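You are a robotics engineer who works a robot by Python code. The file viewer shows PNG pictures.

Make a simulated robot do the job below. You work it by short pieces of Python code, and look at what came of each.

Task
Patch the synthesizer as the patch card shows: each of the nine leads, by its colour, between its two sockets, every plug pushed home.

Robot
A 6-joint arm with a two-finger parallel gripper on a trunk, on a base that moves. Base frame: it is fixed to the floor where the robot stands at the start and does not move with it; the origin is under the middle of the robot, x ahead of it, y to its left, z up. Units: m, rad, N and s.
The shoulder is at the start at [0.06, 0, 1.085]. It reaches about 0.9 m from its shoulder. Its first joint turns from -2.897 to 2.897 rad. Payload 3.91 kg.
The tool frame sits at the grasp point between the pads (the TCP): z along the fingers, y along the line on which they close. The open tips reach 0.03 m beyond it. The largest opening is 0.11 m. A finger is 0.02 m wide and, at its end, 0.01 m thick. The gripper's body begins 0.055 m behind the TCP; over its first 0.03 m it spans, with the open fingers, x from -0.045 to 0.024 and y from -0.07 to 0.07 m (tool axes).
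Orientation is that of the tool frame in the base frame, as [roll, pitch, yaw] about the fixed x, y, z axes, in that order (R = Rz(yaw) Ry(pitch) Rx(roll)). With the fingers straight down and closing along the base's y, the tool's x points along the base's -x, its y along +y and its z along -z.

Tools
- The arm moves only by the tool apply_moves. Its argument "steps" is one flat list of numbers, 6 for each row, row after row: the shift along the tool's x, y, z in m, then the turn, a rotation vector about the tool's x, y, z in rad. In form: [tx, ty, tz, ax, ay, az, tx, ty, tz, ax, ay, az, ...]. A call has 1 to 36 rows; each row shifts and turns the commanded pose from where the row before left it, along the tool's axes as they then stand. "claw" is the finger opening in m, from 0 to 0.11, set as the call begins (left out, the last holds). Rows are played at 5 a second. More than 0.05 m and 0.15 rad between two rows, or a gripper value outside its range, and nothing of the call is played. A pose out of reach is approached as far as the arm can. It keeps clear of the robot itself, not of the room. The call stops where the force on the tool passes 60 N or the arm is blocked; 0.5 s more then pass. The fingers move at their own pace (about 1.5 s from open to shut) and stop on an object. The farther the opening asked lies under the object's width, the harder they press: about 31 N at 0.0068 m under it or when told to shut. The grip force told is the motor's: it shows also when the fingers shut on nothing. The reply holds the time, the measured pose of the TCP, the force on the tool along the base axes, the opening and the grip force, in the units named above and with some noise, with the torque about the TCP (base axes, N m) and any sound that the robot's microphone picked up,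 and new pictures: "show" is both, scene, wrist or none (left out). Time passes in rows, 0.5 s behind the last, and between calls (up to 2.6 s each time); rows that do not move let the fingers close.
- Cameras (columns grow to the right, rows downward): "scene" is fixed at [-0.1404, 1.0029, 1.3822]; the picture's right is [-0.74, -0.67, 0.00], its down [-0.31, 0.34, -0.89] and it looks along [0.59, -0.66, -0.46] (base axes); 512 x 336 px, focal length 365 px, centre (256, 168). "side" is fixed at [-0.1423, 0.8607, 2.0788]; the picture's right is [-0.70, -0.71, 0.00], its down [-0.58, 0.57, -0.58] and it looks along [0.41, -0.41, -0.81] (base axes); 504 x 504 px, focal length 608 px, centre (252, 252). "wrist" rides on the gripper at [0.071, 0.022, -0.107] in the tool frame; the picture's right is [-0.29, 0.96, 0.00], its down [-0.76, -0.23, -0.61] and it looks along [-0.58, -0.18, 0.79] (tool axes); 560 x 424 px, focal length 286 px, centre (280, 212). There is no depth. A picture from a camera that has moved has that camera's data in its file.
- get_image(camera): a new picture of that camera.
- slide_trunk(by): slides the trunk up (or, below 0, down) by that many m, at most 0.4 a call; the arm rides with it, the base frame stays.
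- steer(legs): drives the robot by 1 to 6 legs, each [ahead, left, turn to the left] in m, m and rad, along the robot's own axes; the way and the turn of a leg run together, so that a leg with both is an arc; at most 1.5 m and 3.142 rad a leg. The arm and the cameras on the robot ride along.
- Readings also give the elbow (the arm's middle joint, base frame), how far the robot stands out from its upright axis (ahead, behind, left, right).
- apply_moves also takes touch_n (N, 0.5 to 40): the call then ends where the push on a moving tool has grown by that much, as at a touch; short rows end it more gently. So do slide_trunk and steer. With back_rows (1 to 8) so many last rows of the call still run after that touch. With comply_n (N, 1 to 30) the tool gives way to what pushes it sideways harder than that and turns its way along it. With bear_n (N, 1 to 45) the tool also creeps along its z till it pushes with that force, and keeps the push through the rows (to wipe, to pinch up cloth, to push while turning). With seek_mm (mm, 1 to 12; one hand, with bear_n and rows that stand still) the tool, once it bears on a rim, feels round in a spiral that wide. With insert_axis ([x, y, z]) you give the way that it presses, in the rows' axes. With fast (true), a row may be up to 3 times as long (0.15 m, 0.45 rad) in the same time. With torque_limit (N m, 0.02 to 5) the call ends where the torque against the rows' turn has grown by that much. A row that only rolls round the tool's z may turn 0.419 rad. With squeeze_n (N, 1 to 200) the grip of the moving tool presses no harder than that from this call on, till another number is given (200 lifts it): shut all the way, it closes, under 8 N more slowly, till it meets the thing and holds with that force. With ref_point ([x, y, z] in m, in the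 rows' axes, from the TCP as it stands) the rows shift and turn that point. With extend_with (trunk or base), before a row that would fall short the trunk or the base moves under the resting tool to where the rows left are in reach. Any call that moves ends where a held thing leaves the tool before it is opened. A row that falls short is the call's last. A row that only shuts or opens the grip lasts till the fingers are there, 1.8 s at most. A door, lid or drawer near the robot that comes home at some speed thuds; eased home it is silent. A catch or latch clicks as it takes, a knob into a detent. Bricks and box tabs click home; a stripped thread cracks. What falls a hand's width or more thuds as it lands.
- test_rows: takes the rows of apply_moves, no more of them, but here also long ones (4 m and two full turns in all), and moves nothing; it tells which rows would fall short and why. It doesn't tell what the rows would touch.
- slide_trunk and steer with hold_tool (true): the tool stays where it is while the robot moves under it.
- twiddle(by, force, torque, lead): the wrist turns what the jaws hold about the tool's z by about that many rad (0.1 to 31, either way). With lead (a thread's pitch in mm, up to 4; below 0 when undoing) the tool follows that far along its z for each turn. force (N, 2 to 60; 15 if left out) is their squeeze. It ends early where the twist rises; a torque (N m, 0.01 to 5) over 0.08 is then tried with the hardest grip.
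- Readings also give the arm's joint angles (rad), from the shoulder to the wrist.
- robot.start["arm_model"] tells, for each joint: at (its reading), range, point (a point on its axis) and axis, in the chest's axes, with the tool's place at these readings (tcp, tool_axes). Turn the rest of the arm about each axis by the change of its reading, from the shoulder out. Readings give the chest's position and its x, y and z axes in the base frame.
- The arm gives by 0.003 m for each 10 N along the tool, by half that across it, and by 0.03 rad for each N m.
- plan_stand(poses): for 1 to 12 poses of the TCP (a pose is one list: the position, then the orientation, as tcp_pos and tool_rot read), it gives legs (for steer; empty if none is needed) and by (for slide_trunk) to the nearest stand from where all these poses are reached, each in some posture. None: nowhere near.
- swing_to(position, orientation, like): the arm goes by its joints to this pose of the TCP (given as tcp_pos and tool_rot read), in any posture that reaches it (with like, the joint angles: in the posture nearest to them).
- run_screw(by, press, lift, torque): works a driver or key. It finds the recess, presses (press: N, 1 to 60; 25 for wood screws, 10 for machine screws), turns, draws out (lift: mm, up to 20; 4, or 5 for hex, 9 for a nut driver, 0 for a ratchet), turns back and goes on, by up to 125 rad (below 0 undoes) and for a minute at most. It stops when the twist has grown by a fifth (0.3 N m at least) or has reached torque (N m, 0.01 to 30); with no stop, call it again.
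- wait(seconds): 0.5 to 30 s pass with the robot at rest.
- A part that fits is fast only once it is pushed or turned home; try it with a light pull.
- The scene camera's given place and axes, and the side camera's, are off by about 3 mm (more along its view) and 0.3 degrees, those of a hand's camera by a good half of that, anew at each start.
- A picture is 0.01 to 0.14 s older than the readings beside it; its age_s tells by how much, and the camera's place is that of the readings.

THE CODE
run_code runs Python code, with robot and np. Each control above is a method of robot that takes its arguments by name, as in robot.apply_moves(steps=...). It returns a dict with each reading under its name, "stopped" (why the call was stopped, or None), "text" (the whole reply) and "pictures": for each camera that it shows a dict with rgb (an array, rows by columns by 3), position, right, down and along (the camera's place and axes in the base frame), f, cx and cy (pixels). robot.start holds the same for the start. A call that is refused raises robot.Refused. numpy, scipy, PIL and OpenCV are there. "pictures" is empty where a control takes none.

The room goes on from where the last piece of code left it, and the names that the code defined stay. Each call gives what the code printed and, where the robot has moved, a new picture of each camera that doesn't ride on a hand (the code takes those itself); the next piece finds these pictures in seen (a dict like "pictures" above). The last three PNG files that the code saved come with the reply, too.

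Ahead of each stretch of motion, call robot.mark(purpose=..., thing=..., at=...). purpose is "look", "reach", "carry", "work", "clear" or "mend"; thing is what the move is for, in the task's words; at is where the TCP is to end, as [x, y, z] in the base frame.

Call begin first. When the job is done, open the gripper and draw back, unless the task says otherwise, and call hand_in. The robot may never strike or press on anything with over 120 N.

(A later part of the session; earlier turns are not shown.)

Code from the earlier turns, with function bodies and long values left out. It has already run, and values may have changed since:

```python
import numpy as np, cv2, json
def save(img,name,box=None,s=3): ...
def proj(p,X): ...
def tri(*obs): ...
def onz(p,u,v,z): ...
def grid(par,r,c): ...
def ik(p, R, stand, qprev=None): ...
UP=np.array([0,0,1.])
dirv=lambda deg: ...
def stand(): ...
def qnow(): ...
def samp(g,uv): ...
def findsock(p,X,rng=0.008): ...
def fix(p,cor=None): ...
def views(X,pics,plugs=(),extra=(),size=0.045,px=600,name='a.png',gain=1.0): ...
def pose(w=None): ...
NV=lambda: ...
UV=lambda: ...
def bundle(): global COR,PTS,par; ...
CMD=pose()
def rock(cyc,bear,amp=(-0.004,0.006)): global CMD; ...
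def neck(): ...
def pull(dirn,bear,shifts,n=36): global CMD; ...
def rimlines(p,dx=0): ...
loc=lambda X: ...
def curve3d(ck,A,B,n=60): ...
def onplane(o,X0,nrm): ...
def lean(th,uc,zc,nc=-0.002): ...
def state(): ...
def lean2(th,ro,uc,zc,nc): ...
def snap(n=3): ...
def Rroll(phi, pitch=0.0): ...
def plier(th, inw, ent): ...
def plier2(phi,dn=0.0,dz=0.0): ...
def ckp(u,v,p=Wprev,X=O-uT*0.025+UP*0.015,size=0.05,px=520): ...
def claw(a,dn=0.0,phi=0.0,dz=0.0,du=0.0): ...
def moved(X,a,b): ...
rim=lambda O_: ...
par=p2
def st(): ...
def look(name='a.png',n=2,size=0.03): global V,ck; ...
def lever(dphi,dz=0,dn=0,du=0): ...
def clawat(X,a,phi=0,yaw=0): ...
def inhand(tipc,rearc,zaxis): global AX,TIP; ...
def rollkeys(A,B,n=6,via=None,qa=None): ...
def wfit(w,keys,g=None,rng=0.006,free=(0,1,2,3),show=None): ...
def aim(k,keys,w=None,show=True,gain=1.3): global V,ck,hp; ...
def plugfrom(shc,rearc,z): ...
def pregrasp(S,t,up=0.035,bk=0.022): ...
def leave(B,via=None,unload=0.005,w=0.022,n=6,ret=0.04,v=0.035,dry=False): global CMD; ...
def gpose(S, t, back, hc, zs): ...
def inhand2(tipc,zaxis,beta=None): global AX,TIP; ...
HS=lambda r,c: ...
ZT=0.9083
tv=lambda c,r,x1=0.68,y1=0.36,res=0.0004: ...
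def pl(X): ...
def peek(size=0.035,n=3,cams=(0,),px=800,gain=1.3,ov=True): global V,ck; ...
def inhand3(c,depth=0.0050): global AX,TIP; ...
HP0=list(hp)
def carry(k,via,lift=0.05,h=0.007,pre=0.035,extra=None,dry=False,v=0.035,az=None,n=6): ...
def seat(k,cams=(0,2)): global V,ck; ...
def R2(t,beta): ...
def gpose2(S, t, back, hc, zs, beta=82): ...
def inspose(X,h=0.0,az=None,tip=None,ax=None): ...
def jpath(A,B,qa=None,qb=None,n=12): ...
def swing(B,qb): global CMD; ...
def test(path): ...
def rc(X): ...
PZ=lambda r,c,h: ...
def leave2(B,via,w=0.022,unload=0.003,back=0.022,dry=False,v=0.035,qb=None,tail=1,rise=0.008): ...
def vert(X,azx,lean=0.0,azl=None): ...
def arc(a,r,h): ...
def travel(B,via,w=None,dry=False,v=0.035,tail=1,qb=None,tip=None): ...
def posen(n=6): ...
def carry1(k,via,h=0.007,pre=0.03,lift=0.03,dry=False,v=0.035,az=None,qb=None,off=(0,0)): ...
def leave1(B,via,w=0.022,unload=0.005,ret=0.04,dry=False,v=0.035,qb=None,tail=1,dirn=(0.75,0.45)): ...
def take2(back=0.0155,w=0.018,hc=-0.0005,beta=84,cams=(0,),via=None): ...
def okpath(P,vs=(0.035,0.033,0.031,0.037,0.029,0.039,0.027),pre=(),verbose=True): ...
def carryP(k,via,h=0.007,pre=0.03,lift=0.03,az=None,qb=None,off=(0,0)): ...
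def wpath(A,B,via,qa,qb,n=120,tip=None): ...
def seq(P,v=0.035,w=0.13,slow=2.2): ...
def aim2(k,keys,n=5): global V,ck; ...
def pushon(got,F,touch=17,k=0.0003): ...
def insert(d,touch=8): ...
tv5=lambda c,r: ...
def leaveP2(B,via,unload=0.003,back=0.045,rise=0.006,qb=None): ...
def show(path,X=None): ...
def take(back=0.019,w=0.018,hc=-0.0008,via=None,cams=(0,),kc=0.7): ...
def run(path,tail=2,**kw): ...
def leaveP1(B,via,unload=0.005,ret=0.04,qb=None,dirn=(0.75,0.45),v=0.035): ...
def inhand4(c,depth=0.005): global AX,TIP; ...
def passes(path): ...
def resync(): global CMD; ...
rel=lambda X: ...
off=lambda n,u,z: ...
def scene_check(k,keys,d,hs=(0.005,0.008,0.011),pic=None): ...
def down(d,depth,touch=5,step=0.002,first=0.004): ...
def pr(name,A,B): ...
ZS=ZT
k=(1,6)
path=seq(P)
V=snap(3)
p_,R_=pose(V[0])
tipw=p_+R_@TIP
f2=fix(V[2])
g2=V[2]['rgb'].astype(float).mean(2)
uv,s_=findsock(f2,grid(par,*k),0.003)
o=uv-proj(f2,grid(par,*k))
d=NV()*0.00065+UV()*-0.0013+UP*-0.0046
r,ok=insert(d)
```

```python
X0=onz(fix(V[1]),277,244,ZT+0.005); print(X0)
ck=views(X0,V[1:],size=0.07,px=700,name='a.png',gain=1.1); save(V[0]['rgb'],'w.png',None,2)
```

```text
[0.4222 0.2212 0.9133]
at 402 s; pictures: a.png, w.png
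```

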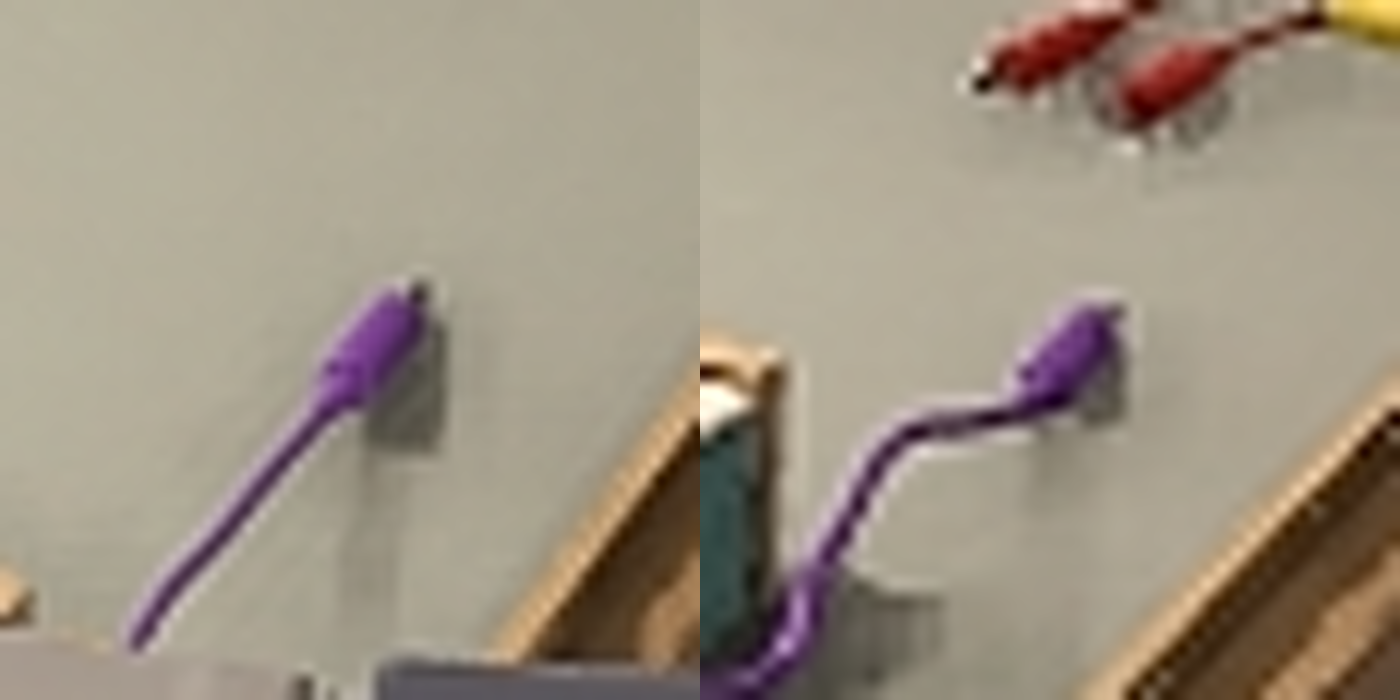

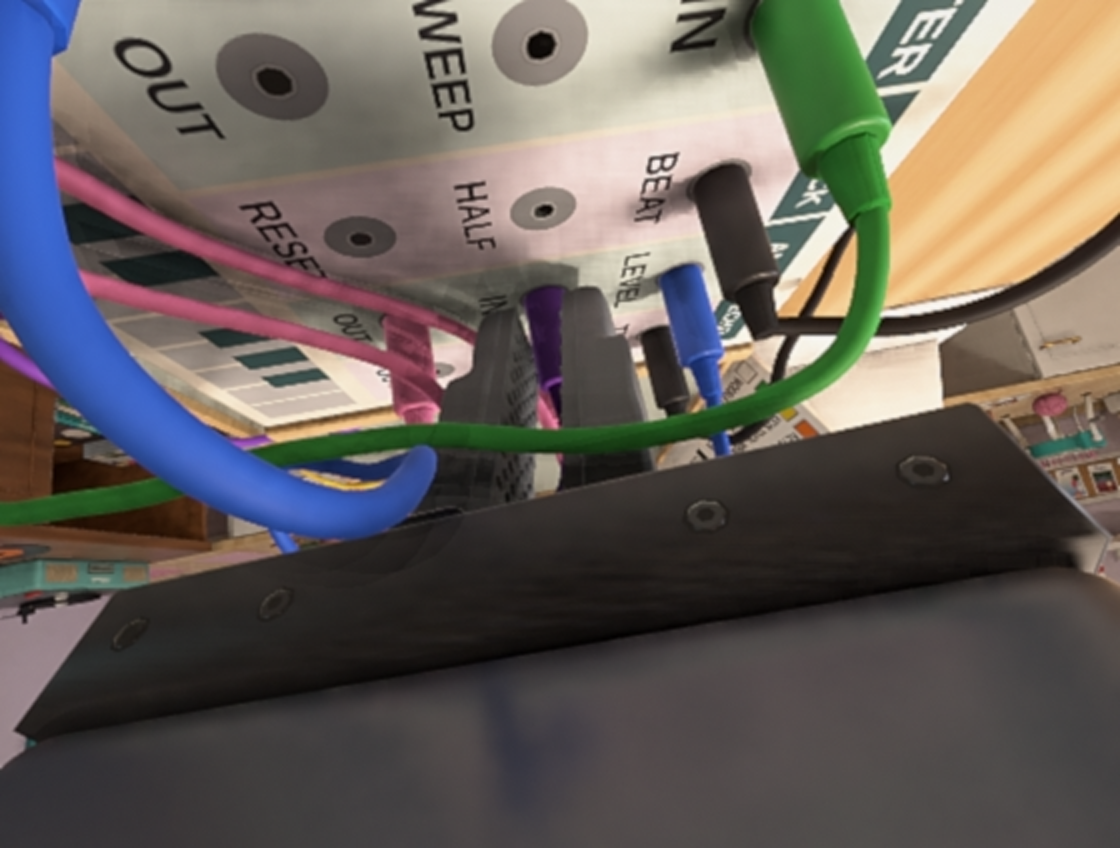

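```python
for a,b in [((422,288),(1120,312)),((404,310),(1098,325)),((343,378),(1045,380))]:
    print(tri(ck(*a),ck(*b)))
for X,e in curve3d(ck,[(320,415),(260,485),(190,565),(137,640)],[(1040,400),(1000,418),(905,435),(860,490),(815,570),(800,630),(720,695)],n=150): print(np.round(X,4),e)
cw=views(X0,V[:1],size=0.07,px=700,name='b.png',gain=1.1)
```

```text
(array([0.4237, 0.1998, 0.9161]), [0.0003, 0.0003])
(array([0.4233, 0.2063, 0.9156]), [0.001, 0.001])
(array([0.4227, 0.2238, 0.9103]), [0.0009, 0.0009])
[0.4186 0.2332 0.9108] [0.0001, 0.0001]
[0.4116 0.2574 0.9183] [0.0001, 0.0001]
[0.4025 0.2863 0.9301] [0.0, 0.0]
[0.3938 0.3094 0.9381] [0.0, 0.0]
at 402 s; pictures: b.png
```

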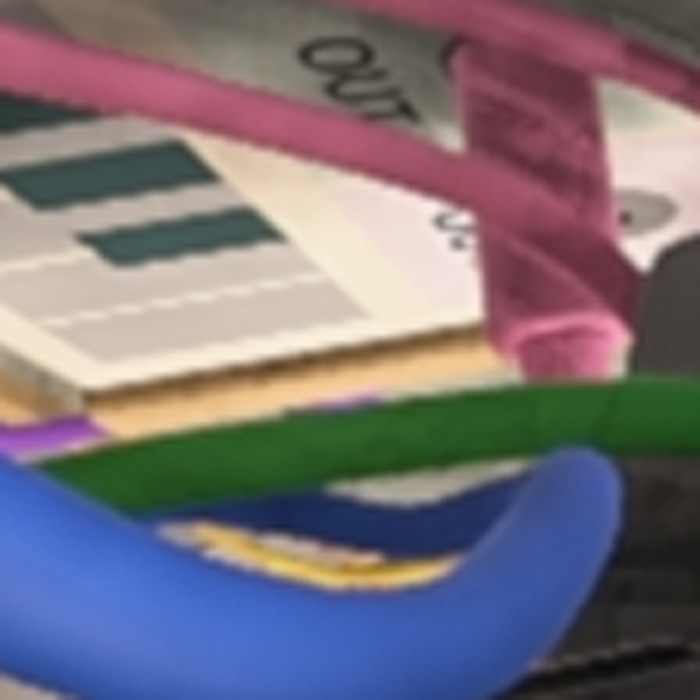

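```python
S,t=plugfrom(ck(404,310),ck(343,378),ZT+0.0065)
S=np.array([0.4225,0.209,ZT+0.0052]); t=dirv(-80)
B=gpose2(S,t,0.015,0.05,ZT,beta=84); st_=stand(); print(qnow(),[np.round(q,2) for q in ik(*B,st_)])
via=[PZ(1.1,5.0,0.20),PZ(2.0,9.0,0.22),np.array([0.42,0.225,1.08])]
path=leaveP1(B,via); print(len(path)); show(path)
```

```text
S [0.4228 0.2054 0.9148] az -81.6 len 20.7
[-0.569  0.621  0.902 -0.667  1.698  1.665] [array([ 0.03,  0.3 ,  1.21, -0.1 ,  1.6 ,  1.37]), array([ 0.03,  0.3 ,  1.21,  3.04, -1.6 , -1.78])]
19
rows 18 ok True qend [ 0.03  0.3   1.21 -0.1   1.6   1.37] min|q6| 1.60 maxstep [0.08 0.06 0.1  0.05 0.08 0.04]
[[ 0.62  0.62  0.62  0.58  0.47  0.36  0.27  0.23  0.26  0.3 ]
 [-0.67 -0.66 -0.67 -0.64 -0.55 -0.44 -0.34 -0.24 -0.15 -0.1 ]
 [ 1.7   1.7   1.75  1.81  1.78  1.74  1.69  1.66  1.62  1.6 ]
 [ 1.66  1.66  1.64  1.59  1.55  1.51  1.46  1.42  1.39  1.37]]
[[1.0, 6.0, 5.4], [1.0, 6.0, 10.4], [1.1, 5.8, 25.5], [1.2, 5.5, 88.1], [1.4, 6.1, 145.6], [1.9, 7.5, 171.3], [2.7, 9.0, 154.2], [3.3, 10.0, 106.8], [3.8, 10.5, 44.3], [3.8, 10.5, 4.4]]
body low [57, 62, 77, 137, 189, 214, 203, 167, 118, 86]
every row is in reach
at 405 s; pictures: scene, side
```

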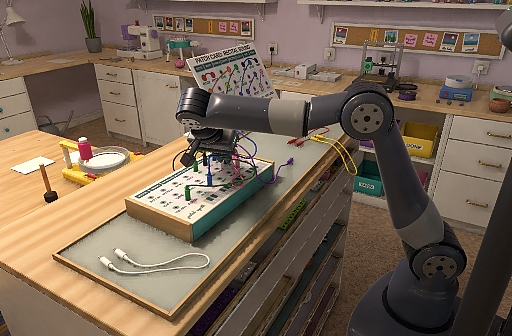

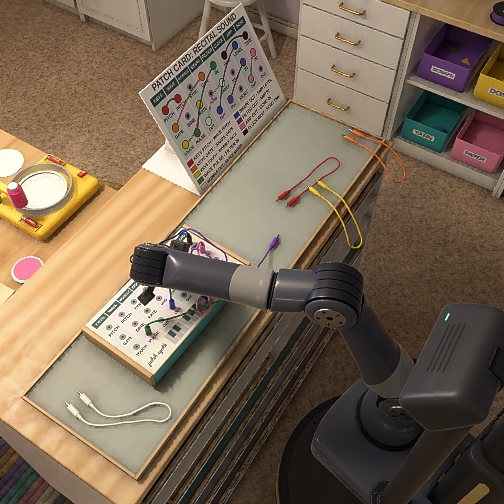

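```python
S=np.array([0.427,0.213,ZT+0.0052]); t=dirv(-80)
B=gpose2(S,t,0.015,0.052,ZT,beta=84)
path=leaveP1(B,via)
robot.mark(purpose='reach',thing='purple lead, second plug',at=[float(x) for x in B[0]])
r=run(path,tail=1,claw=0.02)
peek(size=0.05,cams=(0,1,2),px=640)
```

```text
rows 18 ok True qend [ 0.02  0.32  1.19 -0.1   1.61  1.37] min|q6| 1.61 maxstep [0.08 0.06 0.1  0.05 0.08 0.04]
t 409.3 tcp [0.4231, 0.2351, 0.9889] F [-0.3, 0.1, 0.3] M [0.0, 0.04, -0.01] w 0.0194 ff 0.0 q [0.023, 0.319, 0.0, 1.199, -0.101, 1.602, 1.381] stop None
  >> ["joints allow a turn about the tool's z of: [1.571, -4.363]"]
  err mm [ 0.9  0.9 -1.3] rot [ 0.001 -0.002 -0.007]
corner [-10.5   0.8  52.4]
at 412 s; pictures: scene, side, a.png
```

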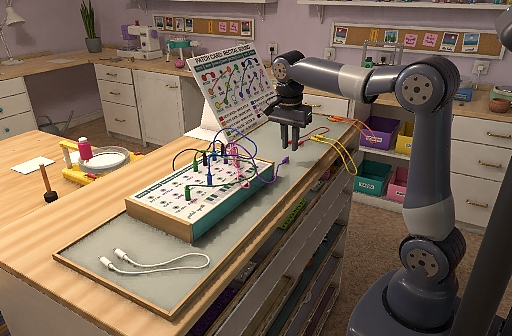

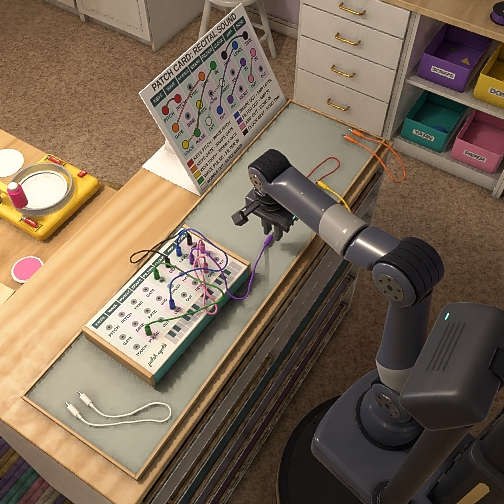

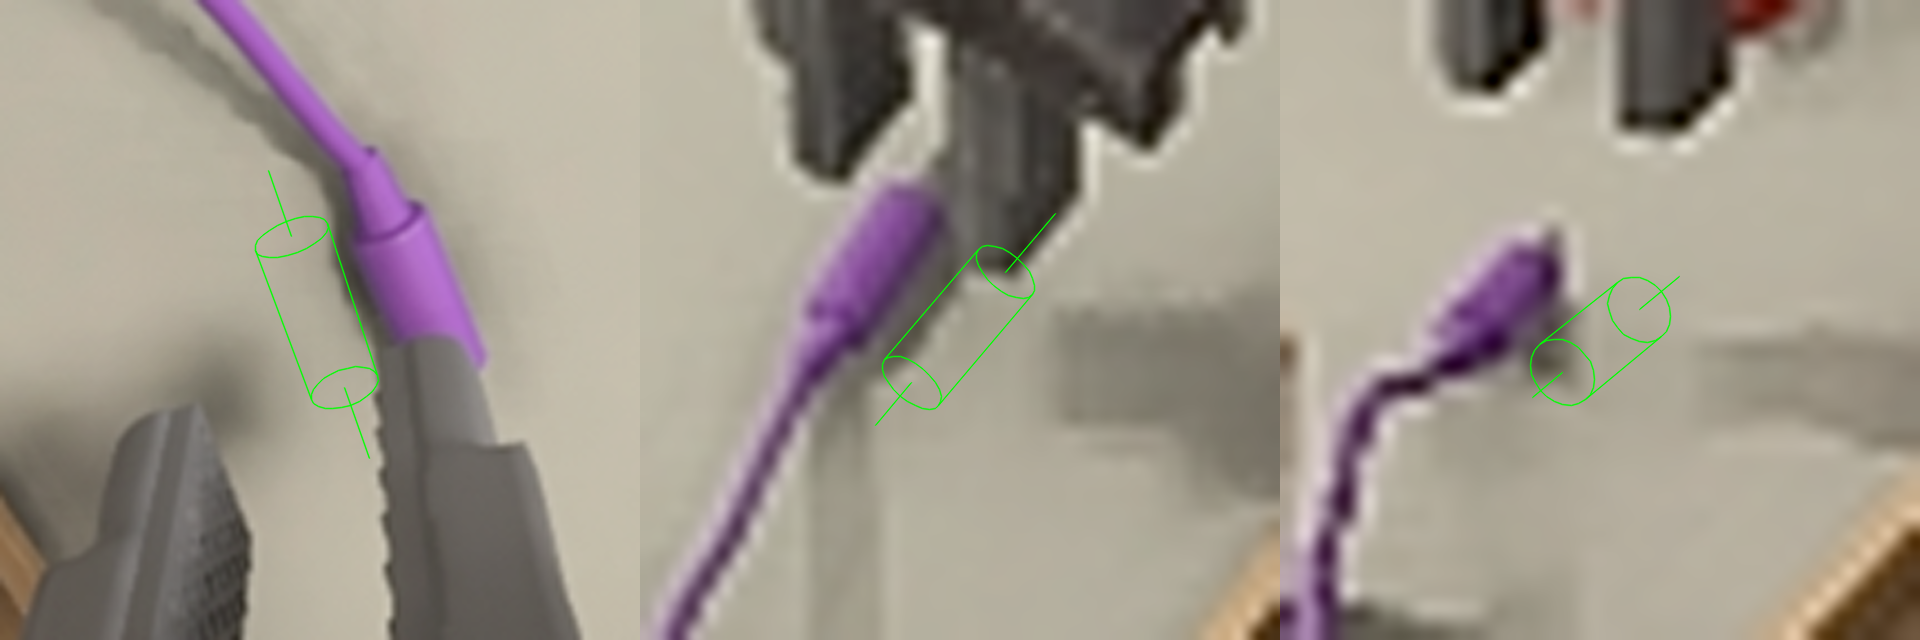

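```python
print(tri(ck(390,222),ck(835,322),ck(1470,332))); print(tri(ck(453,372),ck(915,205),ck(1540,265)))
S,t=plugfrom(ck(453,372),ck(390,222),ZT+0.0052)
peek(size=0.035,cams=(0,1,2),px=640)
```

```text
(array([0.4374, 0.2408, 0.9166]), [0.0009, 0.0003, 0.0012])
(array([0.4442, 0.2155, 0.9168]), [0.0005, 0.0001, 0.0005])
S [0.4441 0.2131 0.9135] az -73.9 len 26.6
corner [-15.1 -14.4  52.4]
at 417 s; pictures: a.png
```

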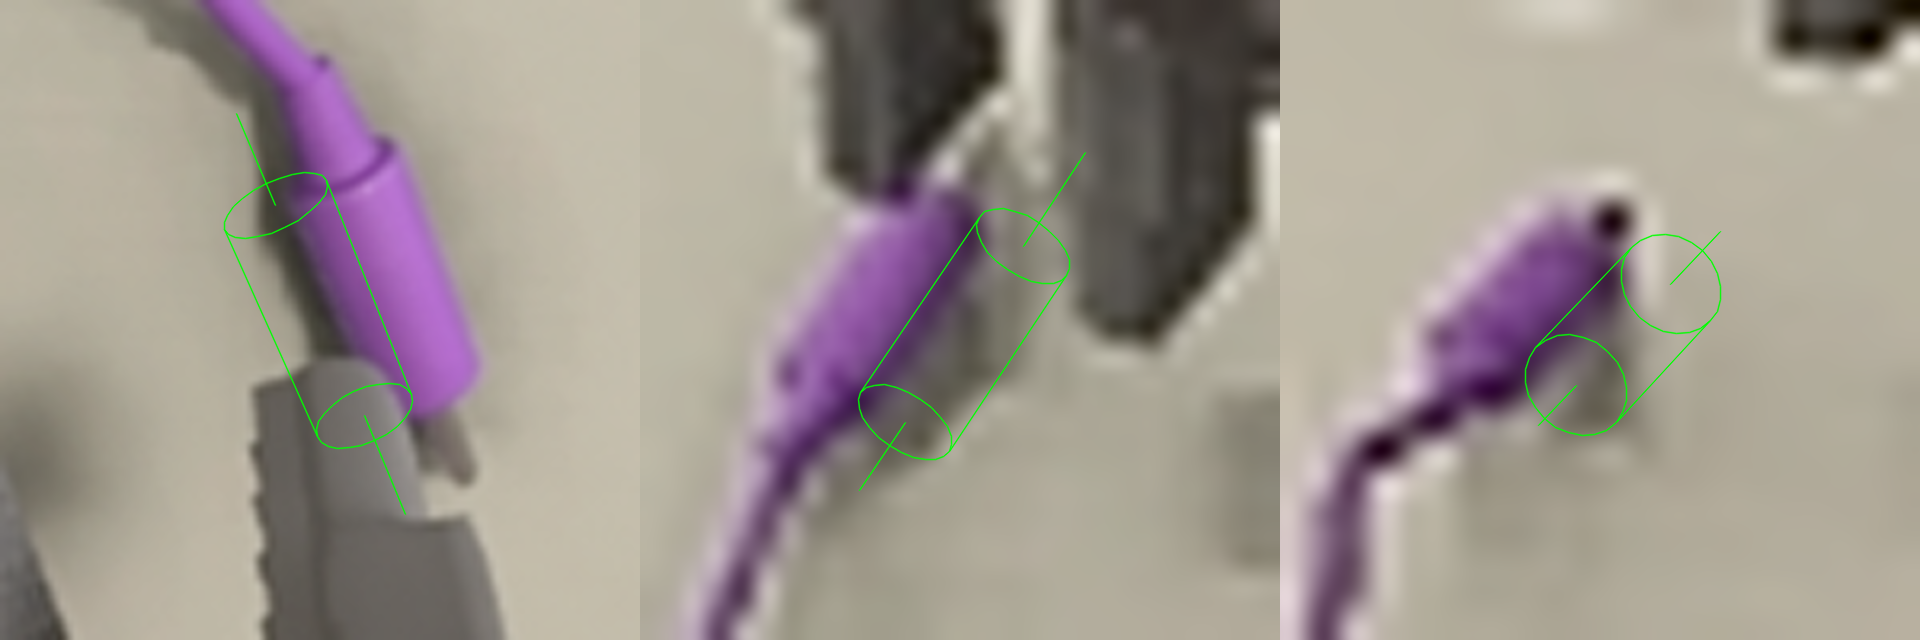

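```python
def blob(p,test,X,rad=0.04):
    f=fix(p); im=p['rgb'].astype(int); m=test(im[...,0],im[...,1],im[...,2]).astype(np.uint8)
    m=cv2.erode(m,np.ones((9,9),np.uint8)); uv=proj(f,X); yy,xx=np.nonzero(m); s=np.hypot(xx-uv[0],yy-uv[1])<rad*p['f']/np.linalg.norm(f['position']-X)
    return onz(f,xx[s].mean()+.5,yy[s].mean()+.5,ZT+0.0052) if s.any() else None
purple=lambda r,g,b:(b-g>35)&(r-g>20)
for i in range(8):
    w=snap(2)[0]; print(np.round(blob(w,purple,S-t*0.013),4))
peek(size=0.035,cams=(0,1,2),px=640)
```

```text
[0.4524 0.2321 0.9135]
[0.454  0.2324 0.9135]
[0.4553 0.2329 0.9135]
[0.4564 0.233  0.9135]
[0.4574 0.2339 0.9135]
[0.4584 0.2342 0.9135]
[0.4591 0.2343 0.9135]
[0.4591 0.2343 0.9135]
corner [-15.1 -14.4  52.4]
at 430 s; pictures: a.png
```

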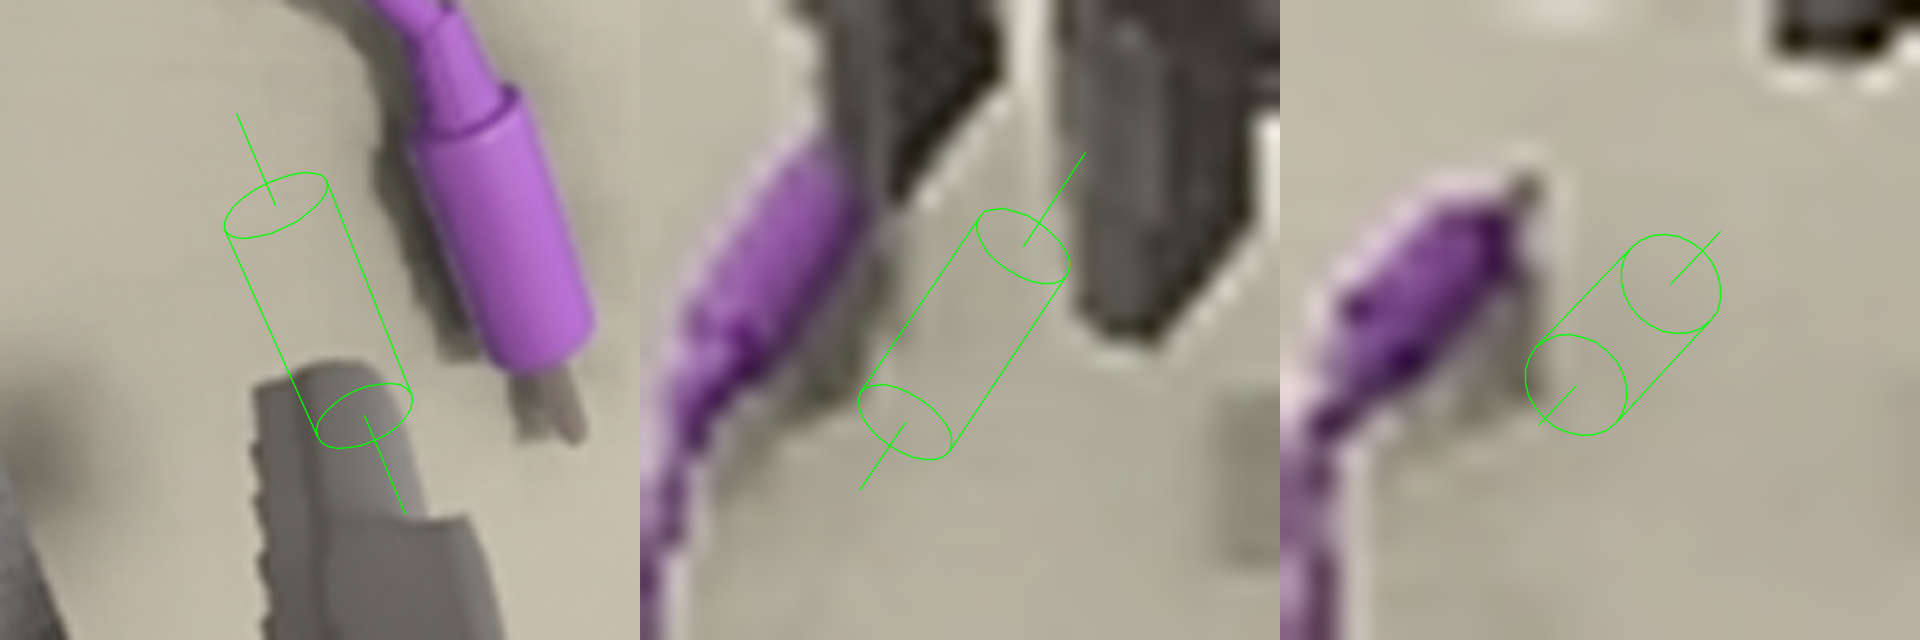

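```python
print(tri(ck(467,112),ck(725,345),ck(1390,325))); print(tri(ck(543,338),ck(835,175),ck(1480,235))); print(onz(*ck(574,440),ZT+0.0052),onz(*ck(574,440),ZT+0.002),onz(*ck(530,438),ZT))
S,t=plugfrom(ck(543,338),ck(467,112),ZT+0.0052)
for i in range(3):
    w=snap(2)[0]; print(np.round(blob(w,purple,S-t*0.013),4))
peek(size=0.03,cams=(0,1,2),px=640)
```

```text
(array([0.4552, 0.2459, 0.9169]), [0.0004, 0.0002, 0.0005])
(array([0.4629, 0.2213, 0.916 ]), [0.0003, 0.0005, 0.0003])
[0.4669 0.2066 0.9135] [0.4675 0.2045 0.9103] [0.4629 0.2042 0.9083]
S [0.4634 0.2195 0.9135] az -73.6 len 26.2
[0.4592 0.2342 0.9135]
[0.4591 0.2343 0.9135]
[0.4591 0.2343 0.9135]
corner [-14.4 -34.7  52.4]
at 430 s; pictures: a.png
```

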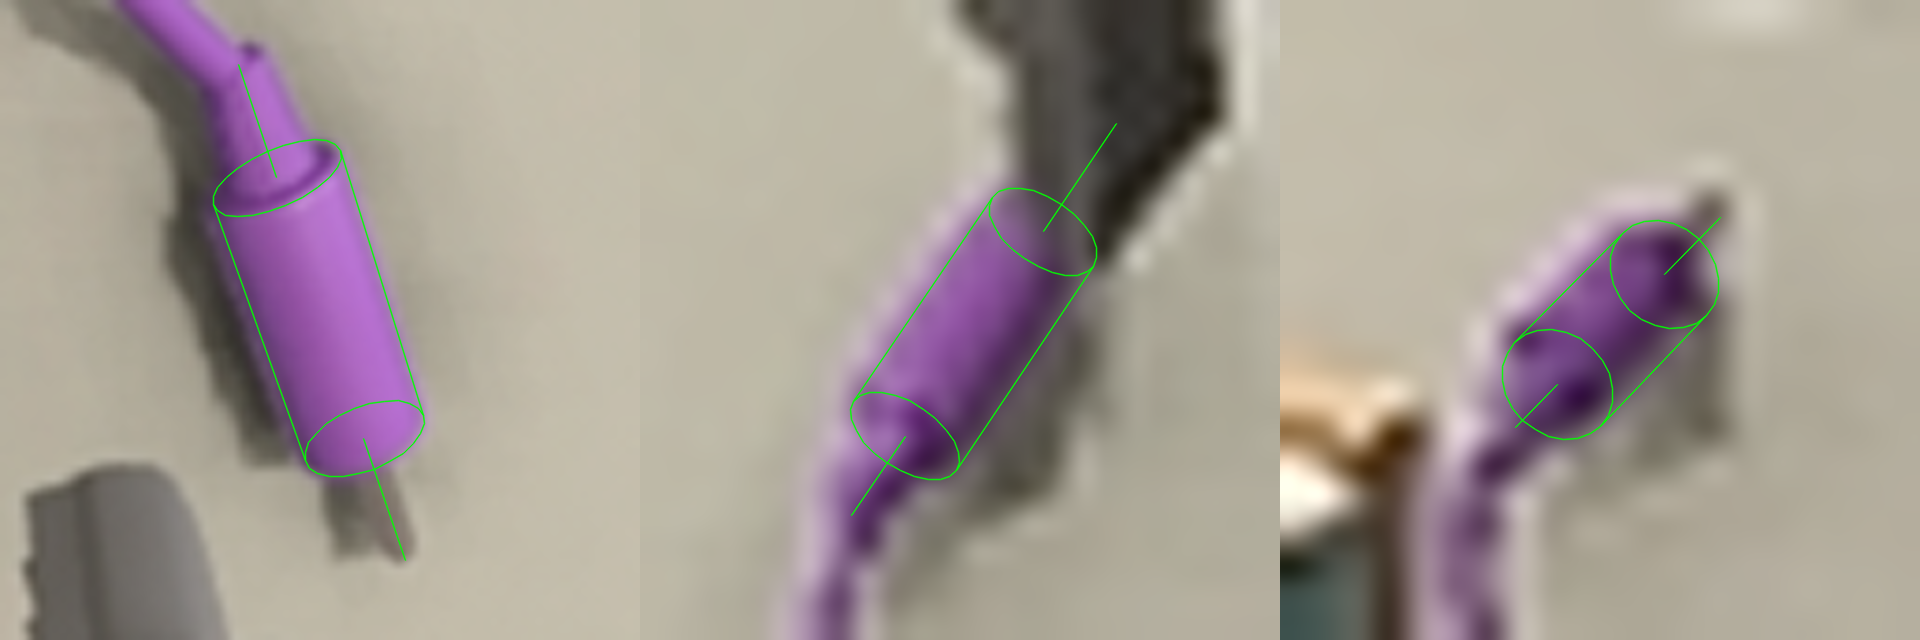

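```python
S=S+np.array([-0.0002,0.0004,0])
robot.mark(purpose='reach',thing='purple lead, second plug',at=[float(x) for x in gpose2(S,t,0.0155,-0.0005,ZS,beta=84)[0]])
take2(via=[UP*0.028,UP*0.014],w=0.019)
```

```text
offset [ 0.8  0.7 -1.7]
rows 8 ok True qend [ 0.02  0.42  1.21 -0.1   1.48  1.28] min|q6| 1.48 maxstep [0.   0.02 0.03 0.   0.03 0.03]
t 432.0 tcp [0.4577, 0.2353, 0.9393] F [0.6, 0.6, 0.4] M [0.01, 0.01, -0.02] w 0.0194 ff 0.0 q [0.023, 0.419, 0.0, 1.215, -0.096, 1.475, 1.281] stop None
  >> ["joints allow a turn about the tool's z of: [1.571, -4.189]"]
  err mm [-0.8 -0.7 -0.5] rot [ 0.004 -0.001 -0.006]
t 433.2 tcp [0.4575, 0.2353, 0.9393] F [0.7, 0.4, 1.5] M [-0.01, 0.03, -0.01] w 0.0107 ff 30.8 q [0.023, 0.419, 0.0, 1.215, -0.096, 1.477, 1.279] stop None
  >> ['mean force: [-0.47, -0.17, 1.24]', "joints allow a turn about the tool's z of: [1.571, -4.189]"]
corner [-4.4 -0.7  1.8]
at 433 s; pictures: scene, side, a.png
```

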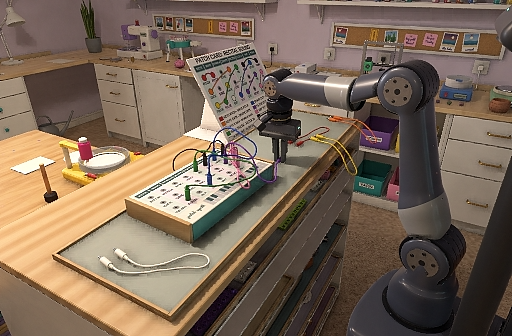

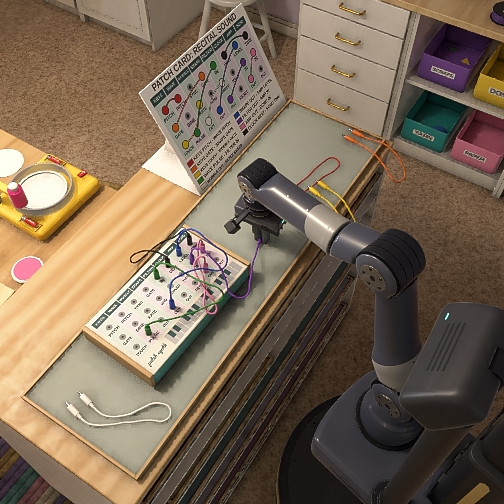

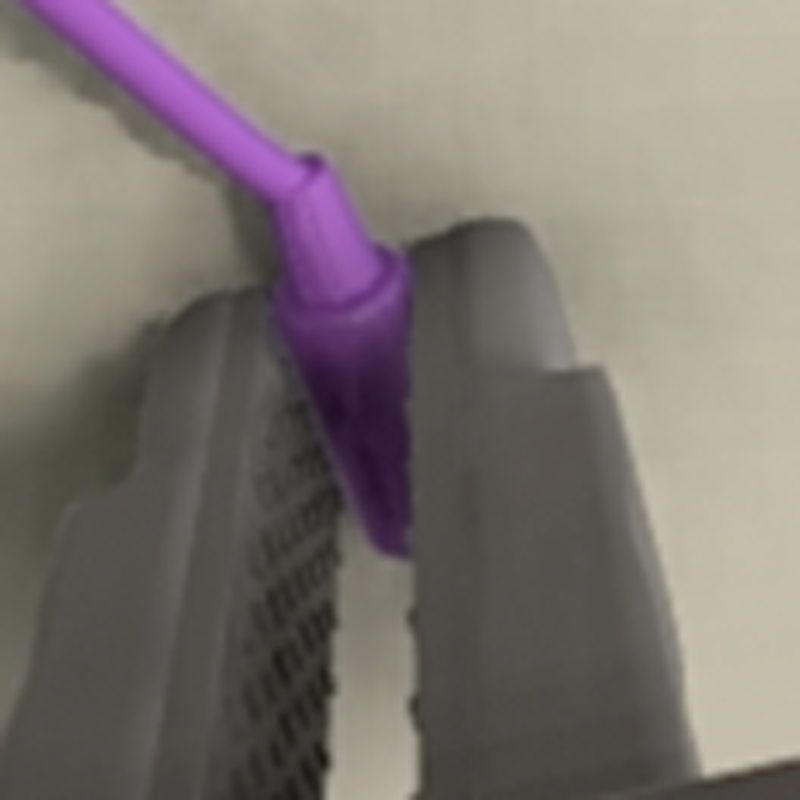

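```python
inhand4(ck(343,284),depth=0.0052); resync()
k=(2,4); H=PZ(2,4,0)
cv=views(H+UP*0.03,V[1:],size=0.09,px=800,name='b.png',gain=1.0,extra=[([H+UP*z for z in np.arange(0,0.101,0.02)],(255,0,0))])
E=inspose(grid(HP0,*k),0.006); print(qnow(),[np.round(q,2) for q in ik(*E,stand())])
via=[np.array([0.455,0.22,1.10]),PZ(2.3,7.5,0.20),PZ(2.2,4.0,0.17)]
P=carryP(k,via,h=0.006,pre=0.06); path=seq(P); print(len(path)); show(path,TIP)
```

```text
rear [10.  -0.4 24.8] TIP [-28.8  -1.   28.7] beta -84.2 beyond low edge 18.5
resync [ 0.004 -0.    -0.006] [-1.1 -1.5 -0.1]
[ 0.023  0.419  1.215 -0.096  1.477  1.279] [array([-0.68,  0.13,  1.99, -2.21,  0.66, -0.75]), array([-0.68,  0.13,  1.99,  0.93, -0.66,  2.39])]
29
rows 28 ok True qend [-0.68  0.13  1.99  0.93 -0.66  2.39] min|q6| 0.01 maxstep [0.09 0.06 0.05 0.12 0.13 0.15]
[[ 0.42  0.37  0.25  0.14  0.04 -0.04 -0.1  -0.15 -0.17 -0.16 -0.14 -0.1  -0.02  0.06  0.13]
 [-0.1  -0.06  0.06  0.18  0.31  0.45  0.6   0.75  0.89  0.98  0.98  0.98  1.08  1.1   0.93]
 [ 1.48  1.52  1.39  1.24  1.09  0.93  0.76  0.59  0.42  0.2   0.01 -0.18 -0.43 -0.59 -0.66]
 [ 1.28  1.29  1.37  1.44  1.53  1.61  1.7   1.8   1.88  1.94  1.94  1.94  2.    2.18  2.39]]
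[[2.7, 11.3, -41.1], [2.7, 11.3, 0.4], [2.8, 11.1, 36.2], [2.7, 10.7, 69.2], [2.7, 10.2, 98.6], [2.7, 9.5, 123.2], [2.6, 8.8, 141.8], [2.5, 7.9, 153.8], [2.4, 7.1, 158.8], [2.3, 6.1, 155.8], [2.2, 5.3, 144.6], [2.1, 4.6, 125.2], [2.1, 4.1, 89.7], [2.0, 4.0, 45.5], [2.0, 4.0, 5.1]]
body low [36, 74, 96, 111, 123, 134, 144, 153, 157, 147, 133, 111, 77, 37, -2]
every row is in reach
at 433 s; pictures: scene, side, b.png
```

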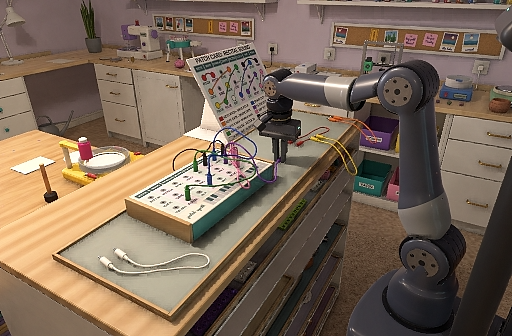

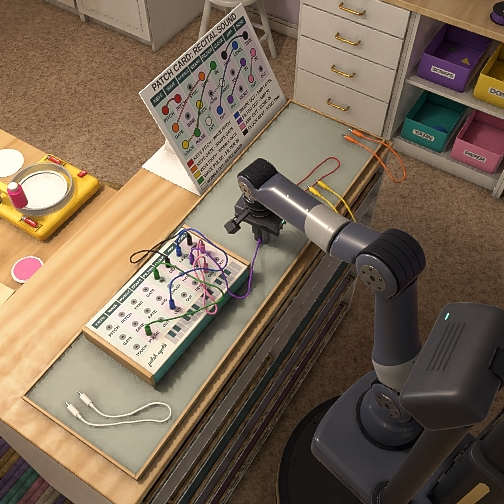

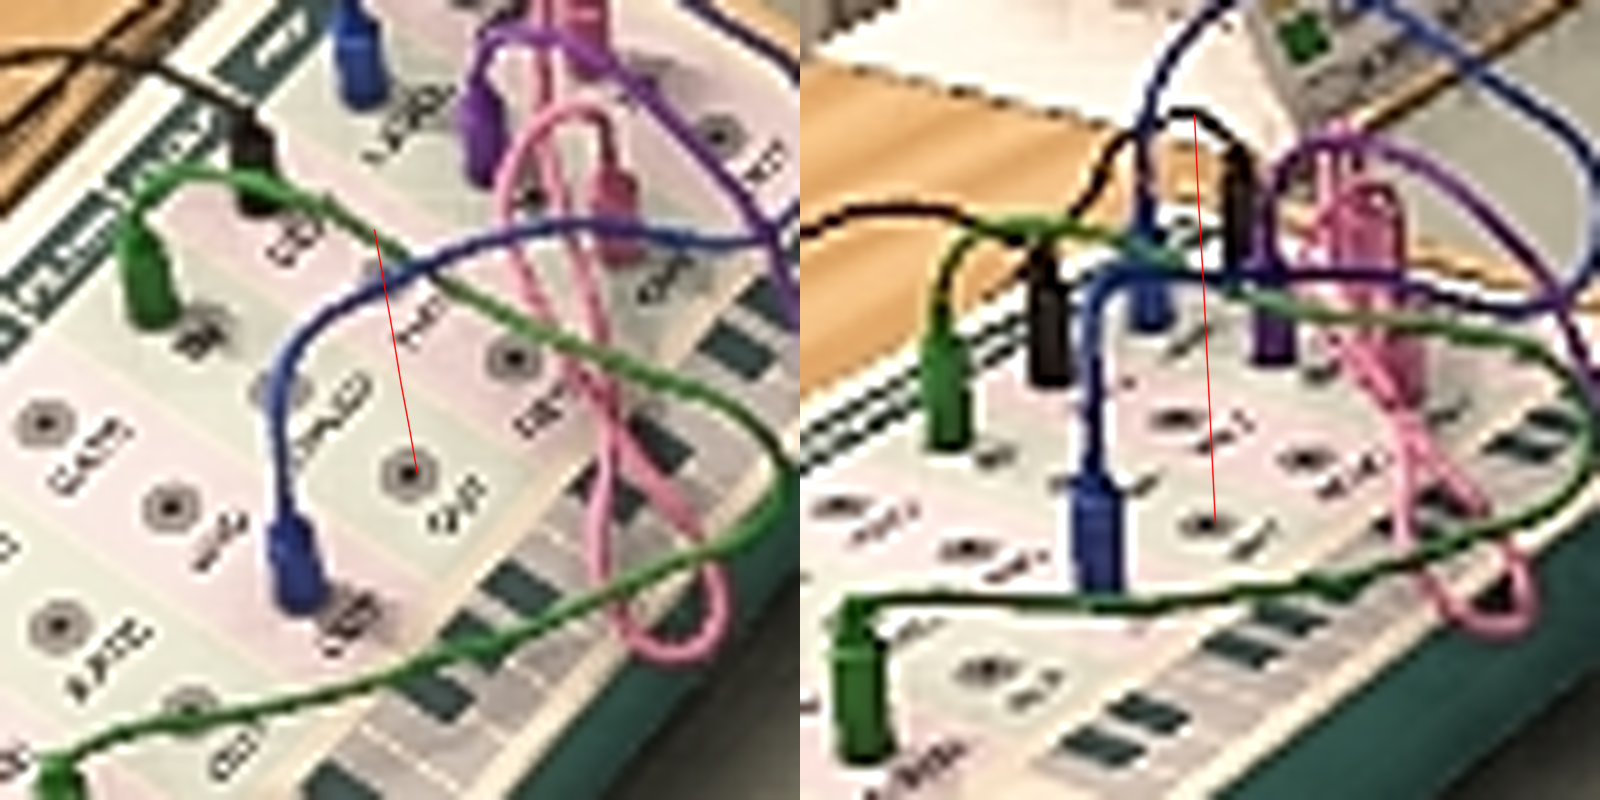

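```python
via=[np.array([0.46,0.22,1.10]),PZ(1.9,7.5,0.20),PZ(2.1,4.0,0.16)]
P=carryP(k,via,h=0.006,pre=0.045,off=(-0.009,0)); path=seq(P); print(len(path)); show(path,TIP)
if passes(path):
    robot.mark(purpose='carry',thing='purple lead, second plug to FILTER OUT',at=[float(x) for x in path[-1][0]])
    r=run(path); hp=list(HP0)
    d=aim2(k,[(1,2),(1,3),(1,4),(0,3),(0,2),(1,5),(2,5)])
```

```text
29
rows 28 ok True qend [-0.68  0.13  1.99  0.93 -0.66  2.39] min|q6| 0.02 maxstep [0.08 0.06 0.04 0.13 0.13 0.15]
[[ 0.42  0.37  0.25  0.15  0.05 -0.02 -0.08 -0.12 -0.14 -0.15 -0.13 -0.1  -0.03  0.04  0.13]
 [-0.1  -0.06  0.05  0.16  0.29  0.42  0.55  0.69  0.82  0.91  0.91  0.91  0.99  1.11  0.93]
 [ 1.48  1.52  1.39  1.25  1.09  0.93  0.76  0.59  0.42  0.2   0.02 -0.17 -0.41 -0.6  -0.66]
 [ 1.28  1.29  1.37  1.45  1.54  1.64  1.73  1.83  1.92  1.98  1.99  1.99  2.04  2.18  2.39]]
[[2.7, 11.3, -41.1], [2.7, 11.3, 0.1], [2.7, 11.1, 35.4], [2.7, 10.7, 68.0], [2.6, 10.2, 97.0], [2.5, 9.6, 121.0], [2.4, 8.8, 139.1], [2.3, 8.0, 150.3], [2.2, 7.2, 154.6], [2.2, 6.2, 150.5], [2.1, 5.4, 138.7], [2.2, 4.7, 119.7], [2.2, 4.2, 84.1], [2.2, 4.0, 44.3], [2.0, 4.0, 5.1]]
body low [36, 73, 95, 110, 122, 133, 142, 151, 154, 143, 128, 106, 71, 36, -2]
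every row is in reach
rows 28 ok True qend [-0.68  0.13  1.99  0.93 -0.66  2.39] min|q6| 0.02 maxstep [0.08 0.06 0.04 0.13 0.13 0.15]
t 439.3 tcp [0.4222, 0.4802, 0.9889] F [0.2, -0.6, 0.4] M [-0.01, 0.0, -0.02] w 0.0107 ff 31.3 q [-0.679, 0.136, 0.0, 1.997, 0.922, -0.667, 2.398] stop None
  >> ['mean force: [0.7, -0.15, 0.44]', "joints allow a turn about the tool's z of: [0.524, -5.411]"]
  err mm [-0.3  3.  -2.4] rot [-0.     0.001  0.006]
[((1, 2), 54, [-0.1, 0.3]), ((1, 3), 15, [1.7, 0.1]), ((1, 4), 2, [-1.2, -4.2]), ((0, 3), 45, [2.2, 2.6]), ((0, 2), 62, [-0.3, -0.3]), ((1, 5), 33, [0.4, -5.1]), ((2, 5), 23, [-0.4, 0.2])]
[0.4797 0.5054 0.9577 0.1917 0.038  0.038 ]
hole-tip n,u,z [-2.62 -5.89  0.07] axis [-0.001 -0.   ]
at 439 s; pictures: scene, side, a.png, w.png
```

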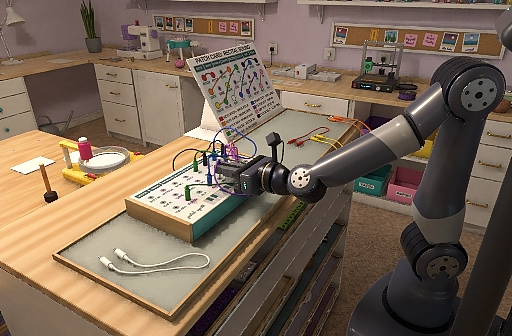

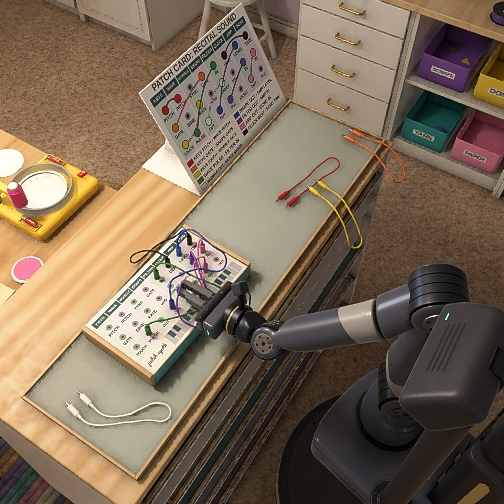

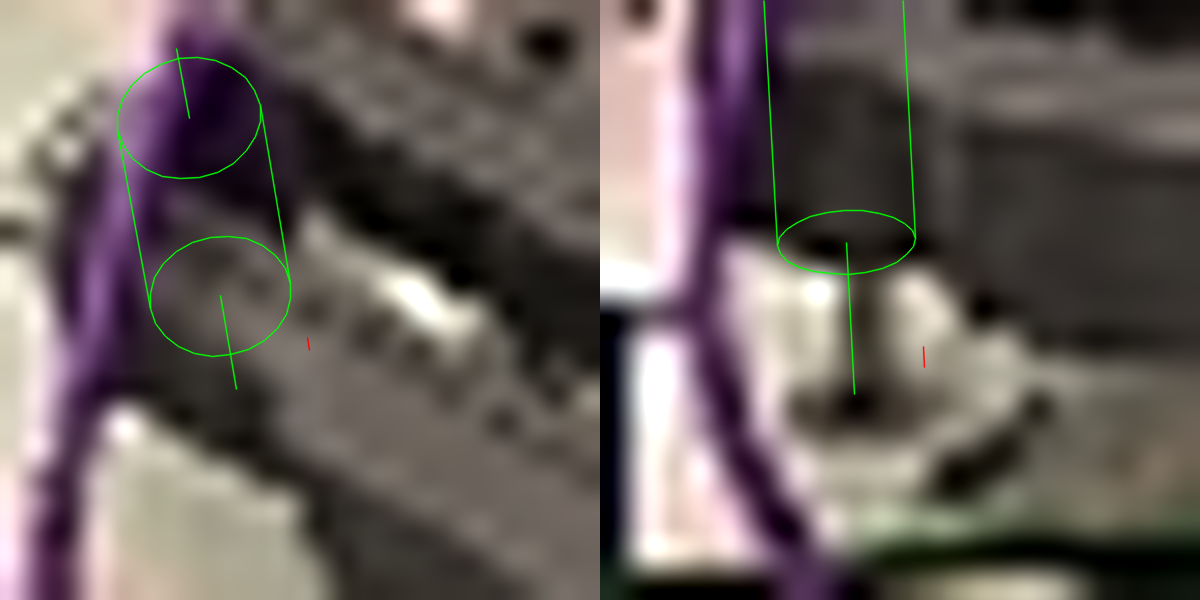

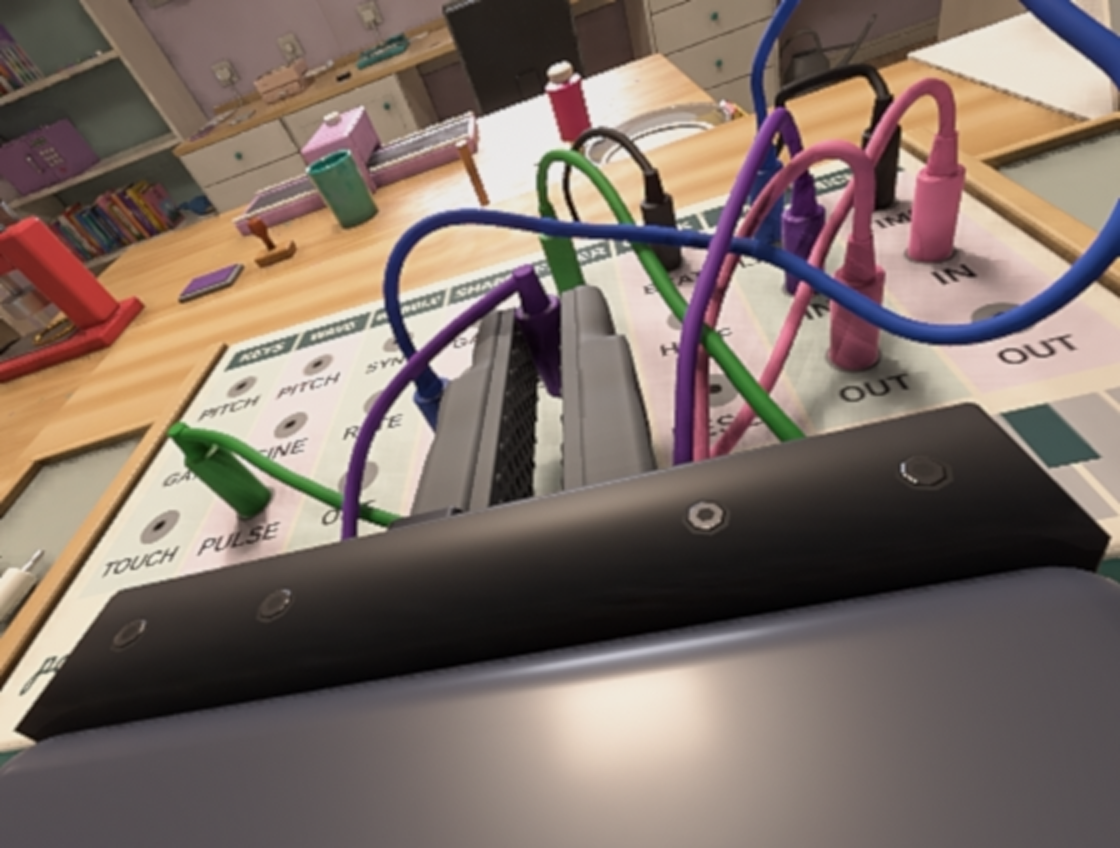

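```python
hp=[0.4835,0.509,0.9545,0.166,0.038,0.038]
d=aim2(k,[(0,0),(0,1),(1,1),(2,0),(2,5)])
scene_check(k,[(1,2),(1,3),(0,3),(0,2),(1,1),(2,0)],d,hs=(0.006,0.008,0.010))
cv=views(H+UP*0.01-NV()*0.04,V[1:],size=0.09,px=800,name='b.png',gain=1.0)
```

```text
[((0, 0), 49, [0.0, -0.1]), ((0, 1), 49, [-1.0, 0.5]), ((1, 1), 58, [-1.0, 0.1]), ((2, 0), 59, [0.6, -1.5]), ((2, 5), 42, [0.2, 0.0])]
[0.4864 0.5144 0.9512 0.1596 0.038  0.038 ]
hole-tip n,u,z [ 4.76  3.16 -6.43] axis [-0.001 -0.   ]
offs [[-0.01, 0.03], [-0.11, 0.03], [-0.19, 0.12], [0.01, -0.08], [0.42, -0.11], [0.33, -0.06]]
pin n relative to the hole (h,n,min,max) [(6, 3.0, 73, 221), (8, 3.0, 79, 229), (10, 2.75, 78, 212)]  wrist says -4.76
at 439 s; pictures: a.png, w.png, b.png
```

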